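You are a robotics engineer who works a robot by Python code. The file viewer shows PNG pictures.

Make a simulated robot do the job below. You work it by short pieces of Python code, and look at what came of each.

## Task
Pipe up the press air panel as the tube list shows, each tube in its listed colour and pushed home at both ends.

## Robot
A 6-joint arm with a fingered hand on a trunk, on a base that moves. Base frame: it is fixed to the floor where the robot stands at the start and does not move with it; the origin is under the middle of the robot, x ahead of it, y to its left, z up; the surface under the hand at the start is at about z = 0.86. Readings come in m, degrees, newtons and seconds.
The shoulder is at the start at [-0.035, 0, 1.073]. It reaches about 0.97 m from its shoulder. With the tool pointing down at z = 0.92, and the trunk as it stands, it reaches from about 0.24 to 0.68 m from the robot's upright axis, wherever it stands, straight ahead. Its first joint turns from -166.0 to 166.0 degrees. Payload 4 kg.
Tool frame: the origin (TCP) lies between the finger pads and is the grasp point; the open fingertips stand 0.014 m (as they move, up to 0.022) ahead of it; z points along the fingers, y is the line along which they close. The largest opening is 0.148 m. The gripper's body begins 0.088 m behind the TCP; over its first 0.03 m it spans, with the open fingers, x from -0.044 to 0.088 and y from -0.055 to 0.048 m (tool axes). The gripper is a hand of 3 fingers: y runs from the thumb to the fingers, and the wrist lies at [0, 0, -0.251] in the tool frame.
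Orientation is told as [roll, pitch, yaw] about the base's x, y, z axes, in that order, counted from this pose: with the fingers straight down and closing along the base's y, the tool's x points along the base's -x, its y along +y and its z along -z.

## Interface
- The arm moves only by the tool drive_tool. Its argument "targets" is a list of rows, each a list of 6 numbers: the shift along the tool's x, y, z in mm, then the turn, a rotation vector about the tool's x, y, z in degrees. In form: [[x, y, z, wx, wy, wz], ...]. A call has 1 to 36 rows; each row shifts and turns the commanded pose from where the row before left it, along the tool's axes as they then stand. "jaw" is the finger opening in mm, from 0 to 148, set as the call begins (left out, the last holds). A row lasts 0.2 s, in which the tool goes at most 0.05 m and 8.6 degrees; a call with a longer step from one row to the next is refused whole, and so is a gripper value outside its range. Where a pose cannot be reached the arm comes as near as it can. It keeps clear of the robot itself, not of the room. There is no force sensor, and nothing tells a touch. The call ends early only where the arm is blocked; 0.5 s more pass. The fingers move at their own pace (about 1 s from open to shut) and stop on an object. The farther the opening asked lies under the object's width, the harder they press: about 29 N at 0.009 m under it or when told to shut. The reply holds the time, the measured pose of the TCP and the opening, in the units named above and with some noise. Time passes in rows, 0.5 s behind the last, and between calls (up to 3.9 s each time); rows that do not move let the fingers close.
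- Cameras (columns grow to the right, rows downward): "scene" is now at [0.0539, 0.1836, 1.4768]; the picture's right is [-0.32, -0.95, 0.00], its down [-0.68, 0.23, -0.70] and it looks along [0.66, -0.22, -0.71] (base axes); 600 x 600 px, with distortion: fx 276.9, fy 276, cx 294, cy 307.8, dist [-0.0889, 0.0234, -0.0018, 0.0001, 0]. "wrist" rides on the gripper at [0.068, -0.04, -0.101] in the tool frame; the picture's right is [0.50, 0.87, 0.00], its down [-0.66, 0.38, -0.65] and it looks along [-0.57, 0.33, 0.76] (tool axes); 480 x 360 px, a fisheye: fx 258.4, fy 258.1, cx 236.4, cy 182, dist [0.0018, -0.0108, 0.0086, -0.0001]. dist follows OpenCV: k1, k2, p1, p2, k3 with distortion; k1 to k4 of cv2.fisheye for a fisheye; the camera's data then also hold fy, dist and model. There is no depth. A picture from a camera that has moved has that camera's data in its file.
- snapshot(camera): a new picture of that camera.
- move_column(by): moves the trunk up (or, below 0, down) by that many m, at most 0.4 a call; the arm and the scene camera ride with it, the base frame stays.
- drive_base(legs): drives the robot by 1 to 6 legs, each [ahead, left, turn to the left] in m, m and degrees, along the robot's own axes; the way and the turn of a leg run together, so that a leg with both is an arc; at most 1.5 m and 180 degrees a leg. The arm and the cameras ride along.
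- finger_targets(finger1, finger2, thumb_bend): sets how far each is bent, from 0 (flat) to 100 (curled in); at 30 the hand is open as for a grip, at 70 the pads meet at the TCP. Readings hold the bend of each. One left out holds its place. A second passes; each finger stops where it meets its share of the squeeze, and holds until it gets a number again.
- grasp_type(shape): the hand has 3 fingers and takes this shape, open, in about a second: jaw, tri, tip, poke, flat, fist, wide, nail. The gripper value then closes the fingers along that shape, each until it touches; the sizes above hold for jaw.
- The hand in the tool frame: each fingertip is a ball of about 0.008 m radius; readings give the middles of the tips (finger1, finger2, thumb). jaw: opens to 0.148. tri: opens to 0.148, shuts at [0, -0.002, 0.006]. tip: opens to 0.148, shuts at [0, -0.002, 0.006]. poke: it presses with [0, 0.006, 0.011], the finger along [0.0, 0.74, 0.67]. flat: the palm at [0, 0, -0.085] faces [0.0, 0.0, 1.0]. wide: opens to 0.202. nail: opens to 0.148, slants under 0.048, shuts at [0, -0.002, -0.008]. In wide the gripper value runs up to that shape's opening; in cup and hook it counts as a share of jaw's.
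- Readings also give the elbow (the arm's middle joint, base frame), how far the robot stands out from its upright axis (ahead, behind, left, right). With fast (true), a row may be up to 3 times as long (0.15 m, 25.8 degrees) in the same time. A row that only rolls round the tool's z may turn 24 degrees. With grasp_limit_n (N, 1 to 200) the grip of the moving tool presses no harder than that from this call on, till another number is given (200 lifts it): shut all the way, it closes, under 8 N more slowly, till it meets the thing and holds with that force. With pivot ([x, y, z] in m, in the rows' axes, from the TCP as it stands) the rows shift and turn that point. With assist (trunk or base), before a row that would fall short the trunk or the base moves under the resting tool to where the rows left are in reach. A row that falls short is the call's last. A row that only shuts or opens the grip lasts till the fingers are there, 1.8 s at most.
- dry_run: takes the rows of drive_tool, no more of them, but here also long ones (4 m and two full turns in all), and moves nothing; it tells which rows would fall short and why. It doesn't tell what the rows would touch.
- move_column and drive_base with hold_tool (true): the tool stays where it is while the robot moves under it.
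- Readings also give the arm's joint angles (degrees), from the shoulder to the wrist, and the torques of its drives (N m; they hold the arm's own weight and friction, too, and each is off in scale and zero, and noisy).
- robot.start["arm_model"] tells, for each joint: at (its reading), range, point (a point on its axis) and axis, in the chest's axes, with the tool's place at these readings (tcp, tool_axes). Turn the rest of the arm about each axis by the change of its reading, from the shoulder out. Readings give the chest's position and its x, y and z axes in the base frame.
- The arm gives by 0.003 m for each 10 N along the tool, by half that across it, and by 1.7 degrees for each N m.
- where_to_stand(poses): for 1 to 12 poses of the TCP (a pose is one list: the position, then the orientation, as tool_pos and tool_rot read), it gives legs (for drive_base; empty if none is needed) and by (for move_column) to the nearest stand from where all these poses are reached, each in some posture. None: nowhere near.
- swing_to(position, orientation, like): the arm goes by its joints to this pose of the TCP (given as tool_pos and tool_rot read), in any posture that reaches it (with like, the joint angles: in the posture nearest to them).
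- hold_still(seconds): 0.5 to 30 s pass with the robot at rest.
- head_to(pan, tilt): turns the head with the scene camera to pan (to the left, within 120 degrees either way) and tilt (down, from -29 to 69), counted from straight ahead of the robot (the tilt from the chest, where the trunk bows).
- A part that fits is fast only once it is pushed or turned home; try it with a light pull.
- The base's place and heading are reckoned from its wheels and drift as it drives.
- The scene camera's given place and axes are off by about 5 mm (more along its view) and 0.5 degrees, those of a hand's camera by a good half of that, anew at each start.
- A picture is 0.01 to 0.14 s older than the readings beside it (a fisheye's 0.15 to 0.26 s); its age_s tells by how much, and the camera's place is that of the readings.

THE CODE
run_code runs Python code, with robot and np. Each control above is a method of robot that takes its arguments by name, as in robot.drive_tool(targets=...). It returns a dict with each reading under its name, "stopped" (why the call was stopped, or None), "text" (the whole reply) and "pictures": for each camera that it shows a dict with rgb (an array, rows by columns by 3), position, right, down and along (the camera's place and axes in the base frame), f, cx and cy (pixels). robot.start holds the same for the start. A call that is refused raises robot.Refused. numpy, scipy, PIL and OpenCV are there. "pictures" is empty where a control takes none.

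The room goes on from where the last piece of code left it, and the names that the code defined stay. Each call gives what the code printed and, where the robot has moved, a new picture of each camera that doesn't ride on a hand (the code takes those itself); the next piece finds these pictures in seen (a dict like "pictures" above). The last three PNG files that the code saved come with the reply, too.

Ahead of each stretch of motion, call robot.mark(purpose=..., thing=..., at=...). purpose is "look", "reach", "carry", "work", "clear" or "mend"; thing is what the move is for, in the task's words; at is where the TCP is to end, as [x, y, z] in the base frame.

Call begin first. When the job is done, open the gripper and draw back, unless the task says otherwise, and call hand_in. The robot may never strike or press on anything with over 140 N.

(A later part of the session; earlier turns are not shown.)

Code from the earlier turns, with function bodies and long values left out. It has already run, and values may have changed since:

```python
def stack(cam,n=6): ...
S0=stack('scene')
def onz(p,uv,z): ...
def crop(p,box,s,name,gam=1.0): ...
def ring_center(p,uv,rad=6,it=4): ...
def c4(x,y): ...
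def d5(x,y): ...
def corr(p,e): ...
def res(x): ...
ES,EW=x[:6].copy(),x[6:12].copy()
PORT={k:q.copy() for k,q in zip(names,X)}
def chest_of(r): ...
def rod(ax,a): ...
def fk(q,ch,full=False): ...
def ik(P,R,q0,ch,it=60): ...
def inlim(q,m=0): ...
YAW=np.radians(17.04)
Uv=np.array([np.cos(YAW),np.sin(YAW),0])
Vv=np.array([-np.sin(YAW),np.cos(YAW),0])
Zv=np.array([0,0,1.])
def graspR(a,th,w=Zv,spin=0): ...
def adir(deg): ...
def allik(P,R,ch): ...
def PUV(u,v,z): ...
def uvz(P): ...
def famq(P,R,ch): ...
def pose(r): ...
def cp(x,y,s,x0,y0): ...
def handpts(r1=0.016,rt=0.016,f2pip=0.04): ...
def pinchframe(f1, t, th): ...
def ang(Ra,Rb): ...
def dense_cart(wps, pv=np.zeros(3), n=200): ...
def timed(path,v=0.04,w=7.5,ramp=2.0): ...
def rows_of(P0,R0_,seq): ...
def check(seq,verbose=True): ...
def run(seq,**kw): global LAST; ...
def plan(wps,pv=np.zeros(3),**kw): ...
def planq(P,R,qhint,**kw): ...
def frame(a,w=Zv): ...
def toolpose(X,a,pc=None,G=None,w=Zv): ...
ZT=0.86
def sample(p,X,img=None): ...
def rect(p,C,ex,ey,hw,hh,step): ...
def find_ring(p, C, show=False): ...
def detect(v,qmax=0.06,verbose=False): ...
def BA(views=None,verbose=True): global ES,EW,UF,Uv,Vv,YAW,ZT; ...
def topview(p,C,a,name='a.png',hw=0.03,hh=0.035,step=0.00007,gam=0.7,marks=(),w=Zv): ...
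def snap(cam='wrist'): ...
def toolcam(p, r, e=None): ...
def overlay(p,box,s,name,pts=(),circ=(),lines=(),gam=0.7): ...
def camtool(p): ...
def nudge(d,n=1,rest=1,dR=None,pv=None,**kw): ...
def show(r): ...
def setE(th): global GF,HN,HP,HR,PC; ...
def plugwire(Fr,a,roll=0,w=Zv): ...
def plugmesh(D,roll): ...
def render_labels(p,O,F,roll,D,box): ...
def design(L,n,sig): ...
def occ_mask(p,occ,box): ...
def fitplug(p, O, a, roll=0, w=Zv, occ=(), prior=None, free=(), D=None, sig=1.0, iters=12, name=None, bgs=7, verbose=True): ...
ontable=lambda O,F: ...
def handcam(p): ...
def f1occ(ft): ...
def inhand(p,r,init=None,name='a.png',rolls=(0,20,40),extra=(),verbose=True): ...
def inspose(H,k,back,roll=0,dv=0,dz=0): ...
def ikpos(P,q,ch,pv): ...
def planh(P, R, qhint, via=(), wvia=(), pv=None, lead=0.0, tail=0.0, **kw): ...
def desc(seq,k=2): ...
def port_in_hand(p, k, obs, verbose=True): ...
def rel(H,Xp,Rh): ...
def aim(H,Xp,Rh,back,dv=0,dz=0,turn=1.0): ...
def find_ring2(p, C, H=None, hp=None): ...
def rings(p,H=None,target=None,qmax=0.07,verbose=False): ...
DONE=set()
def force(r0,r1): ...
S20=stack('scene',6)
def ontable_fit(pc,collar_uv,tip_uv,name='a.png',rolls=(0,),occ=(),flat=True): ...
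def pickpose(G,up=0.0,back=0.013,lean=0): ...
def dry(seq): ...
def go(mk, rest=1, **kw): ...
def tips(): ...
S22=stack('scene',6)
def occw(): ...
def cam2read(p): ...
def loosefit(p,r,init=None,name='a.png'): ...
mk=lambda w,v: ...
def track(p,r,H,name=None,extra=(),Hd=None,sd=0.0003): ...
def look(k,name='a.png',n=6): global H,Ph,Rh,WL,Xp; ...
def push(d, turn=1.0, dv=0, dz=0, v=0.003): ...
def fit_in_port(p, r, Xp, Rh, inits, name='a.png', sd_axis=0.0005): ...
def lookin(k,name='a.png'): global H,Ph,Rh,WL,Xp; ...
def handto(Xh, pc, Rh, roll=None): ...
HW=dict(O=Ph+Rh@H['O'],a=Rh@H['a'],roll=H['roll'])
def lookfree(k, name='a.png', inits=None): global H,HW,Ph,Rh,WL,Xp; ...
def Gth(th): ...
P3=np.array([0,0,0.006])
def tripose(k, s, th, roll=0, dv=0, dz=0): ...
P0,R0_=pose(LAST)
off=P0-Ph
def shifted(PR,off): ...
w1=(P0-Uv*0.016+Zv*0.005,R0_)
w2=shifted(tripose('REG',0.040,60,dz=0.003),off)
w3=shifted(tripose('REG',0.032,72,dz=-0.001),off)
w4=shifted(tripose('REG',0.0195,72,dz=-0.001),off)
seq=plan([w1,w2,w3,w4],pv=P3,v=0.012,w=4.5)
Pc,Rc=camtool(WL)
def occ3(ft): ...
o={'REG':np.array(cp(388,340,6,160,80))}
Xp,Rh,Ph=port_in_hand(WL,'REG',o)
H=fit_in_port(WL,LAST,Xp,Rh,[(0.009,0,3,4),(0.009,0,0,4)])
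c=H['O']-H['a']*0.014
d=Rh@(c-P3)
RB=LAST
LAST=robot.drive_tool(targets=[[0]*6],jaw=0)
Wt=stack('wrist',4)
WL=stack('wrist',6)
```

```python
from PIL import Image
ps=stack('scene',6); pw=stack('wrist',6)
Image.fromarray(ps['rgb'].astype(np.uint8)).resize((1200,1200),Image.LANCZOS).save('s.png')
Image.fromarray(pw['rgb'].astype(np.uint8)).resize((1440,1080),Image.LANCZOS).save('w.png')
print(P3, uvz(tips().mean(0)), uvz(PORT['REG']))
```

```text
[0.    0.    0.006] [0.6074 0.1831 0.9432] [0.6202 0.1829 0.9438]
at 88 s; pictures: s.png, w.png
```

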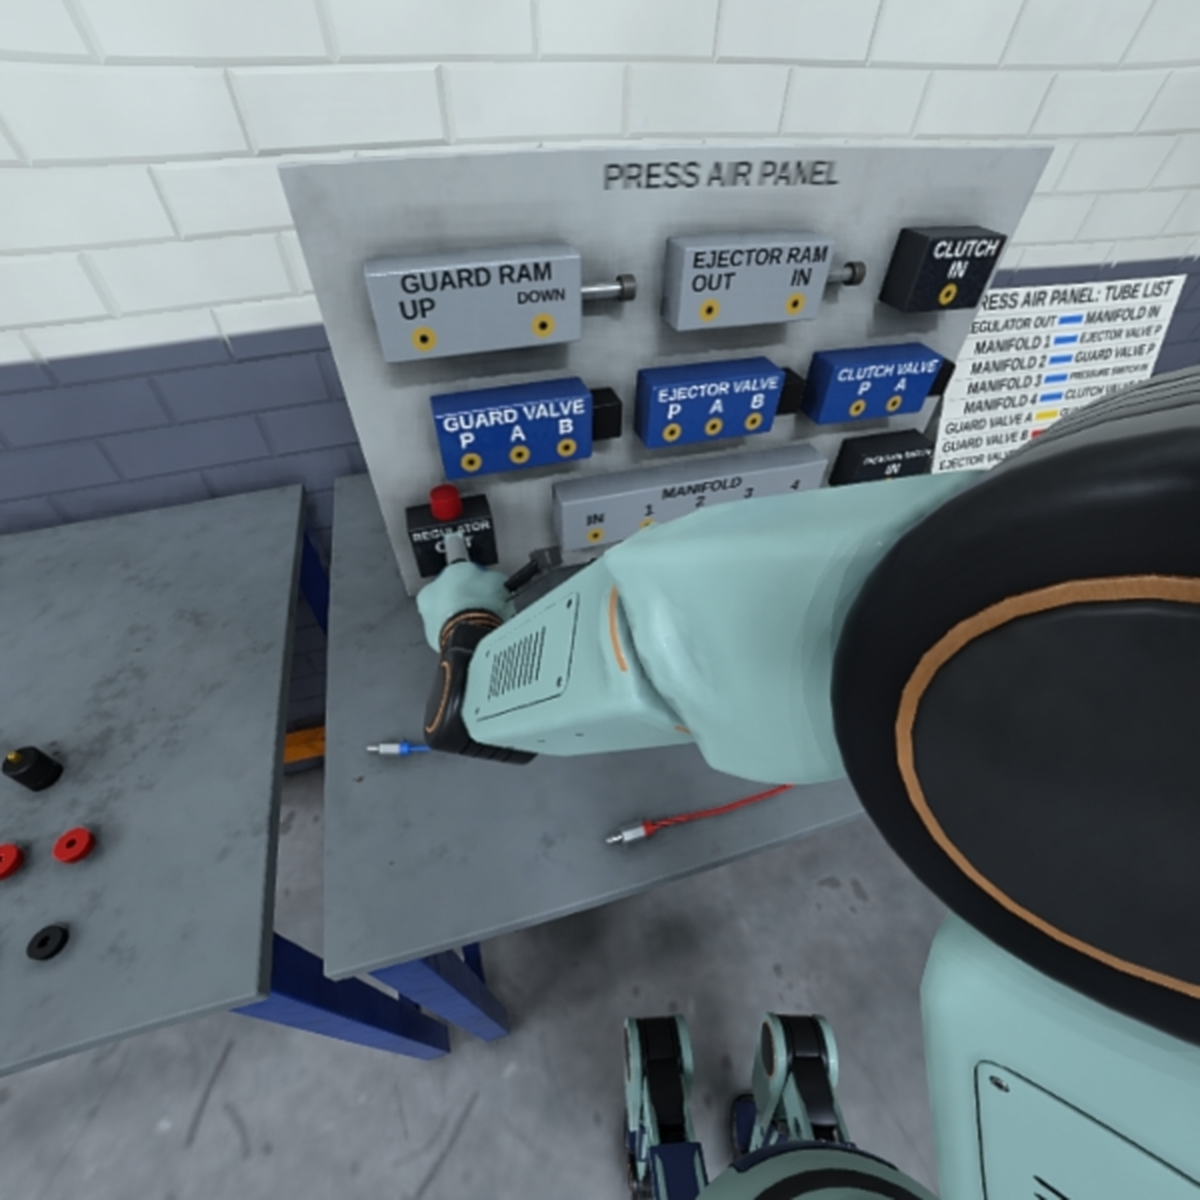

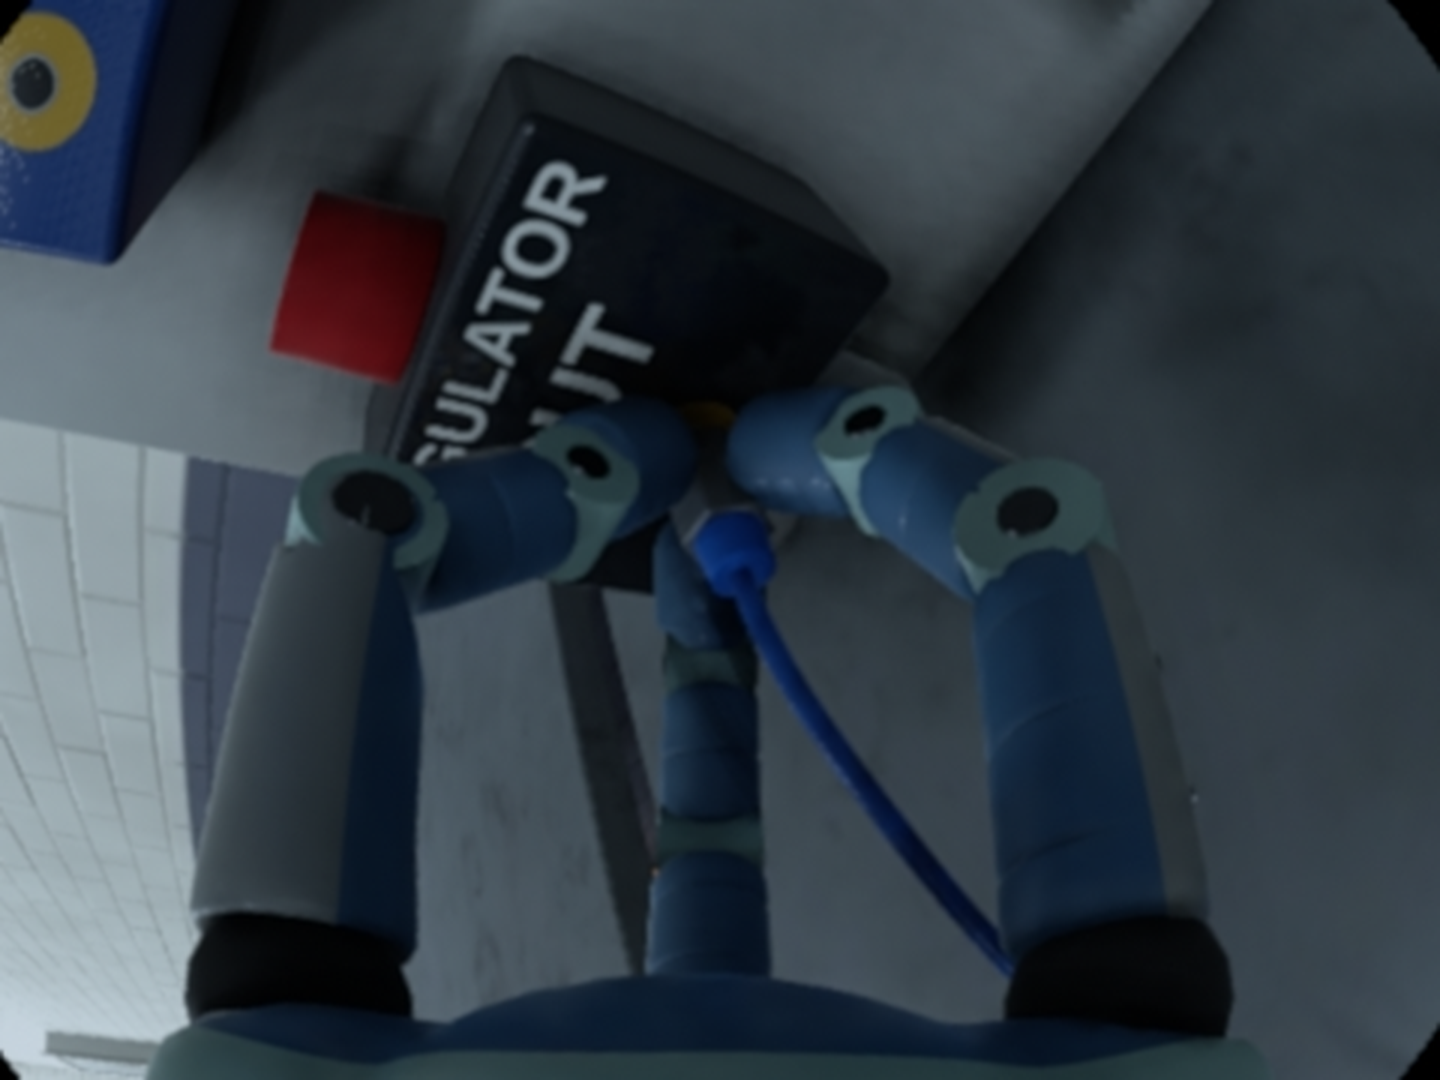

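```python
Pc,Rc=camtool(pw); print(uvz(Pc+Rc@P3), uvz(pose(LAST)[0]+pose(LAST)[1]@P3))
o=rings(pw,None,None,verbose=True); print(o)
pcw=corr(pw,EW)
for dep,nm in ((0.009,'a.png'),(0.014,'b.png')):
    overlay(pcw,(190,110,290,220),8,nm,lines=plugwire(PORT['REG']-Uv*(0.014-dep),Uv,HW['roll'])+[[PORT['REG']+0.0095*(np.cos(t)*Vv+np.sin(t)*Zv) for t in np.linspace(0,6.283,30)]],gam=0.55)
Image.fromarray(np.concatenate([np.array(Image.open('a.png')),np.array(Image.open('b.png'))],1)).save('c.png')
import os; os.remove('a.png'); os.remove('b.png')
print(force(RB,LAST))
```

```text
[0.6077 0.1808 0.9426] [0.6094 0.1827 0.9441]
  REG [ 6.5 10.3] q 0.01 r 26.19 False
  GP [-1.6 -0.3] q 0.111 r 9.72 False
{}
[ 9.3 -0.1 -0.3]
at 88 s; pictures: c.png
```

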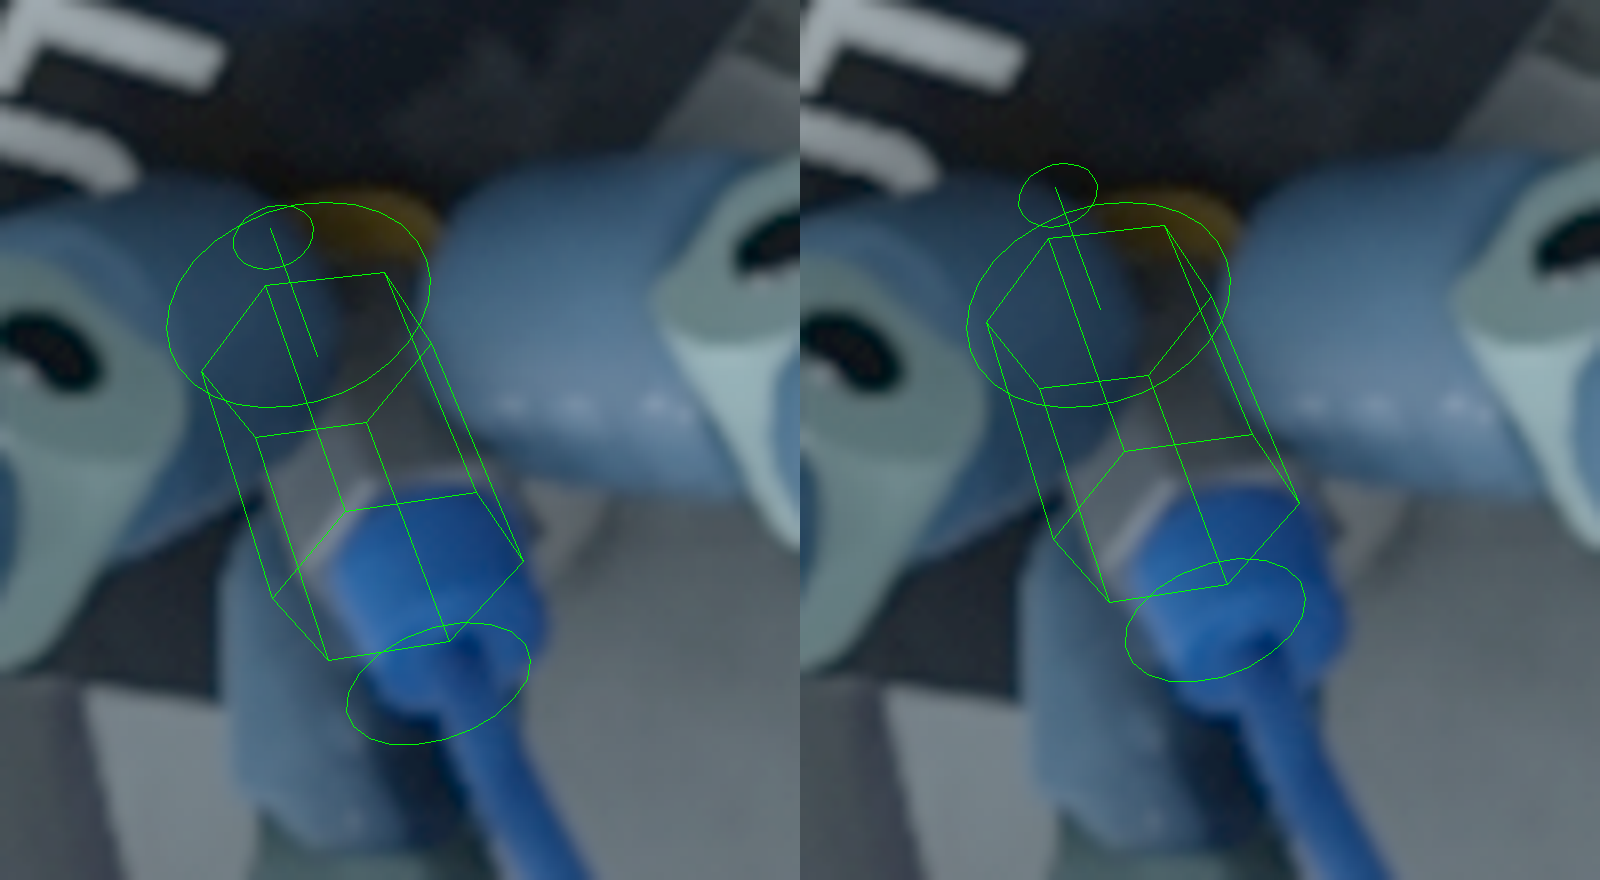

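```python
robot.mark(purpose='work',thing='blue tube plug into REGULATOR OUT',at=(pose(LAST)[0]+Uv*0.005).tolist())
nudge(Uv*0.003,1,1); show(LAST); print(force(RB,LAST), uvz(tips().mean(0)))
pw=stack('wrist',6); pcw=corr(pw,EW); Pc,Rc=camtool(pw); print(uvz(Pc+Rc@np.mean(LAST['fingertips'],0)))
def two(pw,k,roll,name='c.png',box=(190,110,290,220)):
    pcw=corr(pw,EW); ims=[]
    for dep in (0.009,0.014):
        overlay(pcw,box,8,'/tmp/_t.png',lines=plugwire(PORT[k]-Uv*(0.014-dep),Uv,roll)+[[PORT[k]+0.0095*(np.cos(t)*Vv+np.sin(t)*Zv) for t in np.linspace(0,6.283,30)]],gam=0.55); ims.append(np.array(Image.open('/tmp/_t.png')))
    Image.fromarray(np.concatenate(ims,1)).save(name)
two(pw,'REG',HW['roll'])
```

```text
t 88.7 err mm [-0.9 -0.2 -0.2] deg 0.14 q [-42.1, 16.6, 0.0, 117.2, 38.8, -44.1, 149.4]
88.7 jaw [68.0, 67.0, 66.0] [[0.0101, 0.0076, 0.0044], [-0.0116, 0.0073, 0.0042], [0.0002, -0.0111, 0.0028]] 0.015
[13.4  0.5 -2. ] [0.609  0.1832 0.9433]
[0.6084 0.1807 0.9416]
at 89 s; pictures: scene, _t.png, c.png
```

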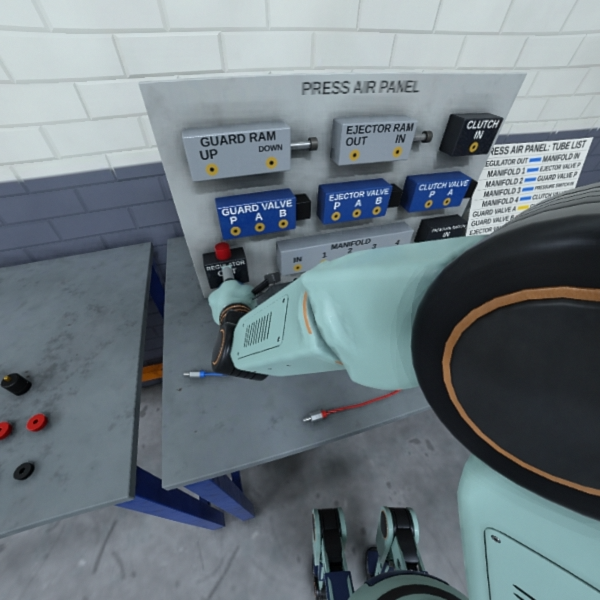

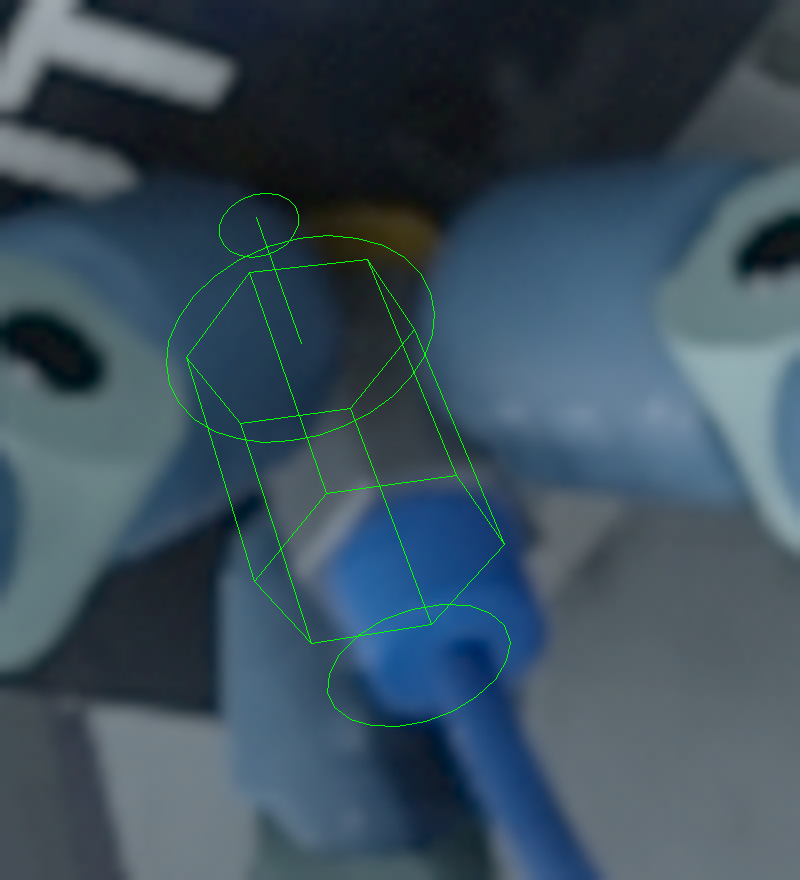

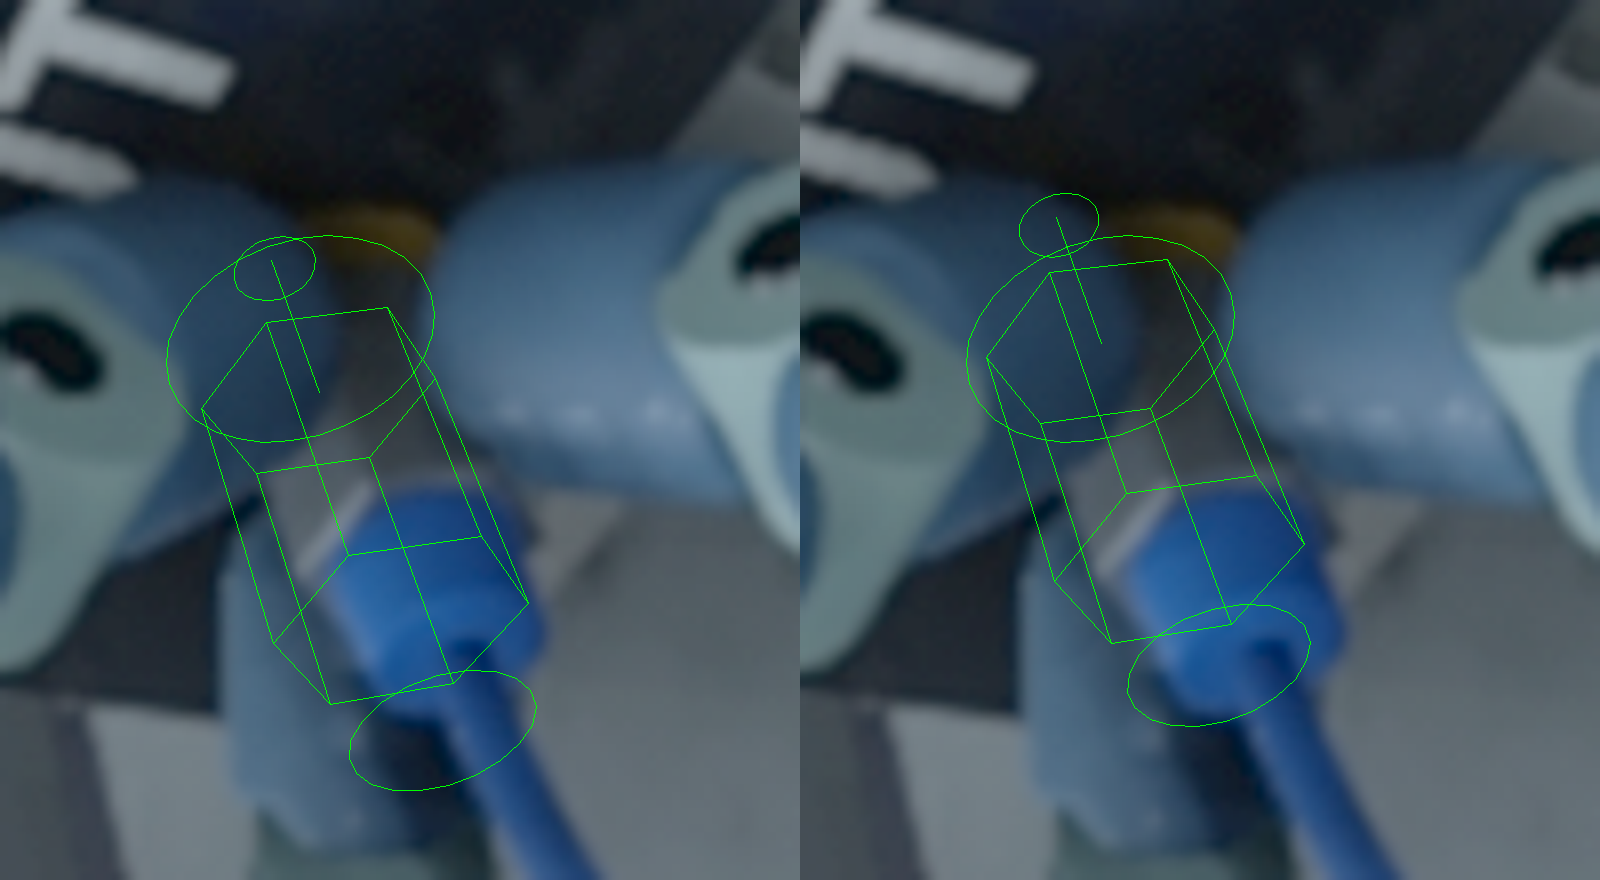

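```python
nudge(Uv*0.004,1,2); show(LAST); print(force(RB,LAST), uvz(tips().mean(0)))
pw=stack('wrist',6); pcw=corr(pw,EW); Pc,Rc=camtool(pw); print(uvz(Pc+Rc@np.mean(LAST['fingertips'],0)))
def two(pw,k,roll,name='c.png',box=(190,110,290,220)):
    pcw=corr(pw,EW); ims=[]
    for dep in (0.009,0.014):
        overlay(pcw,box,8,name,lines=plugwire(PORT[k]-Uv*(0.014-dep),Uv,roll)+[[PORT[k]+0.0095*(np.cos(t)*Vv+np.sin(t)*Zv) for t in np.linspace(0,6.283,30)]],gam=0.55); ims.append(np.array(Image.open(name)))
    Image.fromarray(np.concatenate(ims,1)).save(name)
two(pw,'REG',HW['roll'])
```

```text
t 89.4 err mm [-3.  -1.1  1.5] deg 0.1 q [-42.0, 16.7, 0.0, 116.9, 38.8, -43.8, 149.3]
89.4 jaw [68.0, 67.0, 66.0] [[0.0101, 0.0076, 0.0044], [-0.0125, 0.0083, 0.0049], [-0.0004, -0.0096, 0.0029]] 0.0157
[20.4  0.8 -2.1] [0.6098 0.1836 0.944 ]
[0.6085 0.1822 0.9419]
at 89 s; pictures: scene, c.png
```

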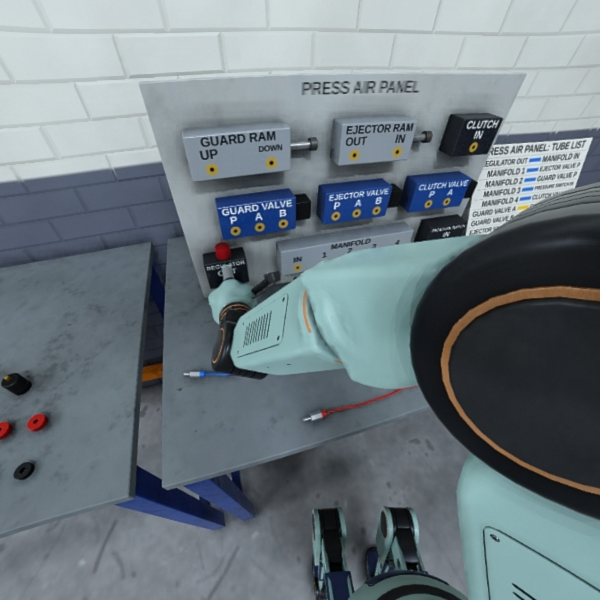

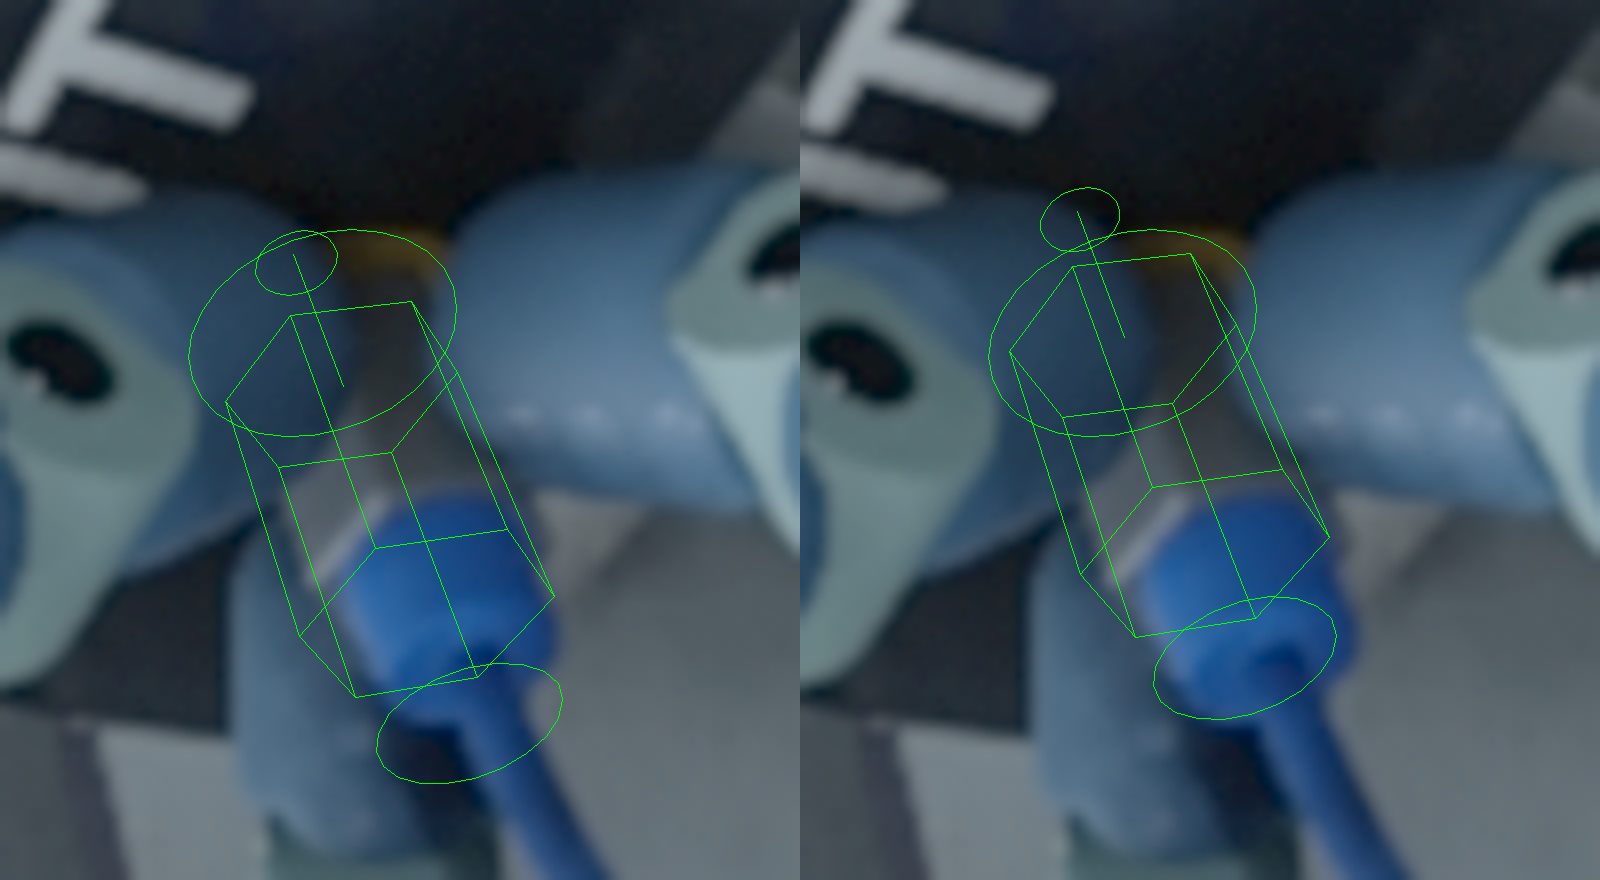

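```python
pw0=pw
nudge(Uv*0.004,1,2); show(LAST); print(force(RB,LAST), uvz(tips().mean(0)))
pw=stack('wrist',6); pcw=corr(pw,EW); Pc,Rc=camtool(pw); print(uvz(Pc+Rc@np.mean(LAST['fingertips'],0)))
two(pw,'REG',HW['roll'])
```

```text
t 90.1 err mm [-1.8 -0.6 -0.4] deg 0.0 q [-41.9, 16.8, 0.0, 116.5, 38.9, -43.5, 149.0]
90.1 jaw [68.0, 67.0, 66.0] [[0.0104, 0.0074, 0.005], [-0.0118, 0.0086, 0.0056], [0.0006, -0.0091, 0.0017]] 0.0167
[24.8  1.  -3.1] [0.6119 0.1829 0.9434]
[0.6103 0.1819 0.9437]
at 90 s; pictures: scene, c.png
```

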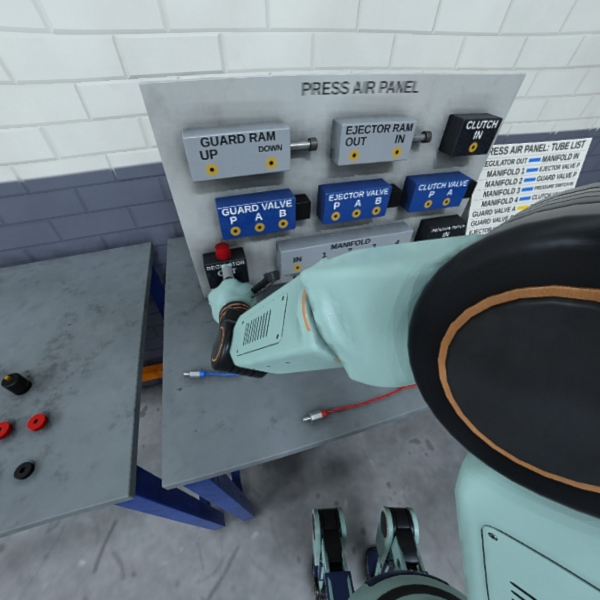

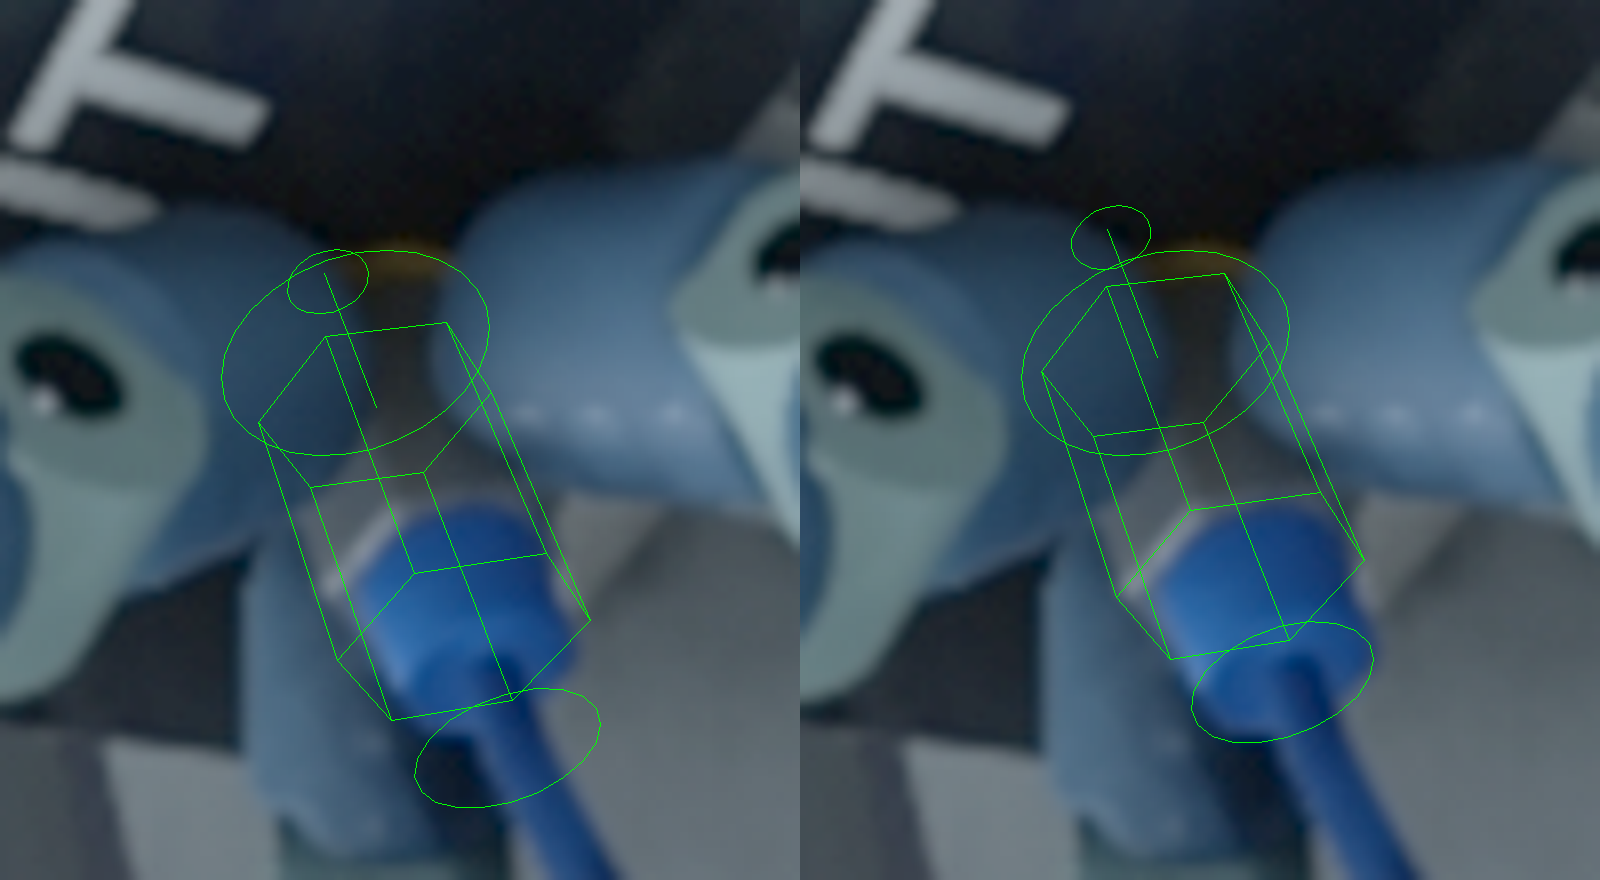

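```python
robot.mark(purpose='work',thing='light pull on the blue plug in REGULATOR OUT',at=(pose(LAST)[0]-Uv*0.008).tolist())
pw1=pw
nudge(-Uv*0.017,2,2); show(LAST); print(force(RB,LAST), uvz(tips().mean(0)))
pw=stack('wrist',6); pcw=corr(pw,EW); Pc,Rc=camtool(pw); print(uvz(Pc+Rc@np.mean(LAST['fingertips'],0)))
two(pw,'REG',HW['roll'])
```

```text
t 91.0 err mm [12.9  3.1 -1.2] deg 0.33 q [-42.2, 16.4, 0.0, 117.6, 38.5, -44.6, 149.8]
91.0 jaw [68.0, 67.0, 66.0] [[0.0108, 0.0058, 0.0049], [-0.0115, 0.0078, 0.004], [0.0004, -0.0113, 0.0035]] 0.0162
[-11.6  -2.1  -0.3] [0.6086 0.182  0.9436]
[0.6093 0.18   0.9428]
at 91 s; pictures: scene, c.png
```

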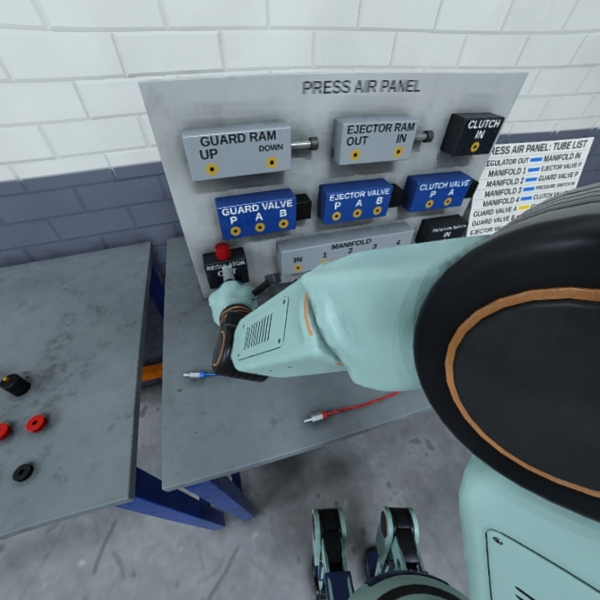

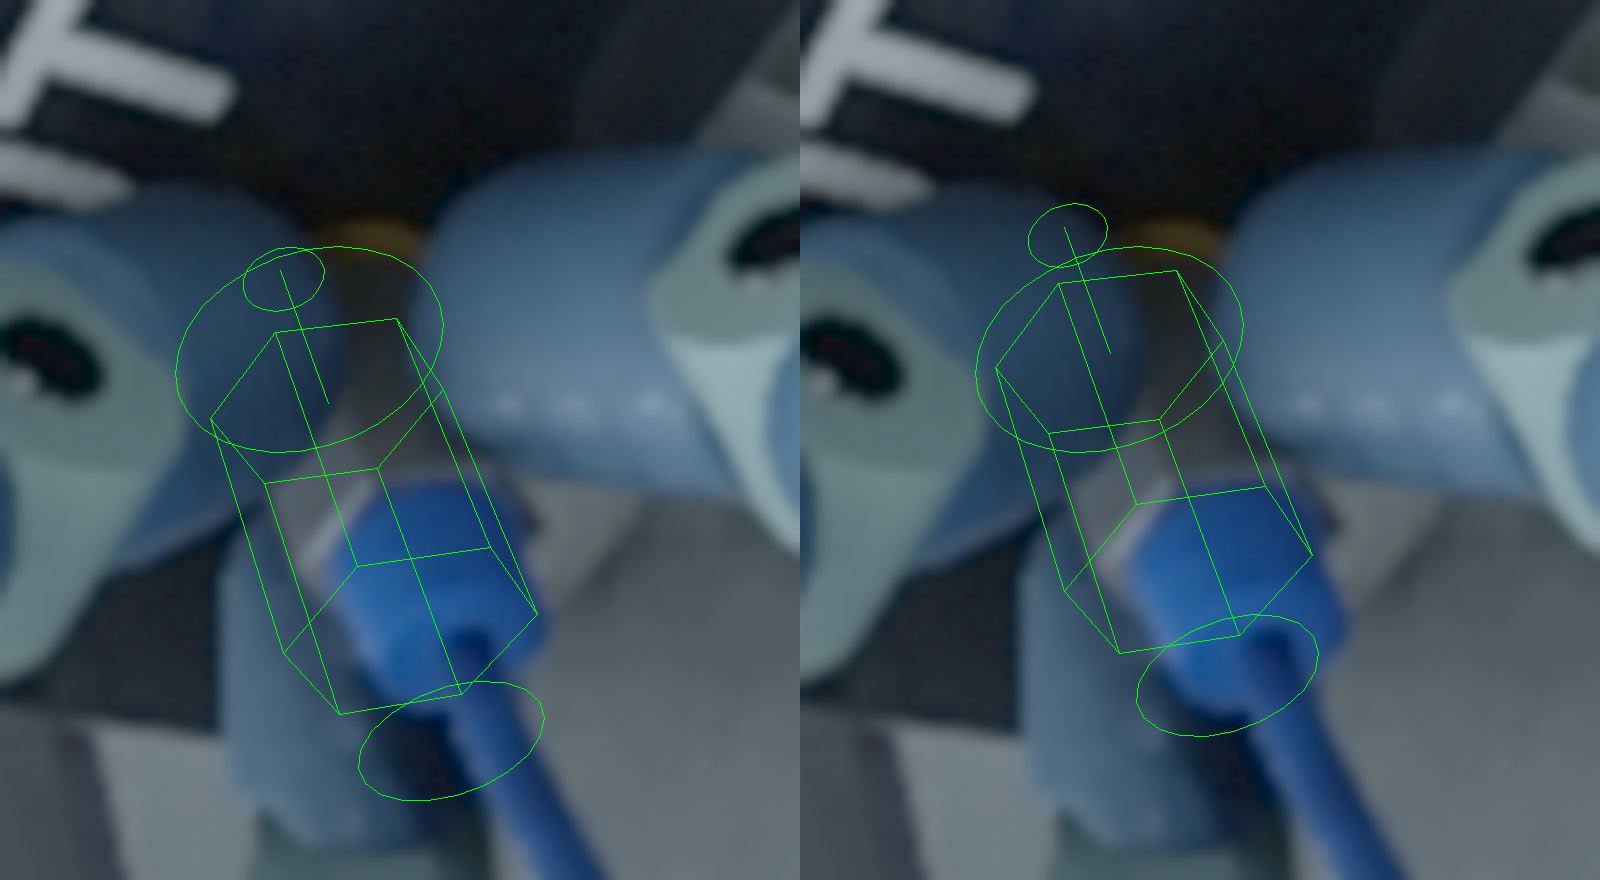

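```python
DONE.add('REG')
ps=stack('scene',4); pcs=corr(ps,ES)
X=onz(pcs,[[362,338]],ZT+0.007)[0]; print(uvz(X))
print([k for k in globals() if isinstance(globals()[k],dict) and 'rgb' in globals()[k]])
for n_ in ['S1','S2','S3','S4','S5']:
    if n_ in globals(): print(n_,type(globals()[n_]))
ch=chest_of(LAST)
for az in (-90,-75,-105):
    a_=adir(np.degrees(YAW)+az); P,R=toolpose(X+Zv*0.07,a_); print(az,[np.round(q) for q in allik(P,R,ch)])
```

```text
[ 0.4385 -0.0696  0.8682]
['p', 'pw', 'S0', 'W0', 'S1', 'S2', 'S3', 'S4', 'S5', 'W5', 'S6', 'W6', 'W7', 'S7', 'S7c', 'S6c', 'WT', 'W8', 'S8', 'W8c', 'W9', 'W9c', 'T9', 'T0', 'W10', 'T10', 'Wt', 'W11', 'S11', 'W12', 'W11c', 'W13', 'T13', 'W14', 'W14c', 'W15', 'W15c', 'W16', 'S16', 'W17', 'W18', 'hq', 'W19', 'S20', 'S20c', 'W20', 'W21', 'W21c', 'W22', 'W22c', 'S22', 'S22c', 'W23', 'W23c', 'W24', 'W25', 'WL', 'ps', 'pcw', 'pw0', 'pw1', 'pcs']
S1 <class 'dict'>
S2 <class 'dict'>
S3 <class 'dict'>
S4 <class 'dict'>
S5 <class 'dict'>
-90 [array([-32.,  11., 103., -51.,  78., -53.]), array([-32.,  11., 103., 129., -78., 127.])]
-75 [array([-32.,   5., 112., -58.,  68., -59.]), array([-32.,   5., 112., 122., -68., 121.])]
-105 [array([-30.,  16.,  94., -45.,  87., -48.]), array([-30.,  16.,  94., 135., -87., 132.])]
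at 91 s; pictures: none, as the robot has not moved
```

```python
Image.fromarray(S22['rgb'].astype(np.uint8)).resize((1200,1200),Image.LANCZOS).save('a.png')
Image.fromarray(S0['rgb'].astype(np.uint8)).resize((1200,1200),Image.LANCZOS).save('b.png')
Image.fromarray(S20['rgb'].astype(np.uint8)).resize((1200,1200),Image.LANCZOS).save('c.png')
```

```text
at 91 s; pictures: a.png, b.png, c.png
```

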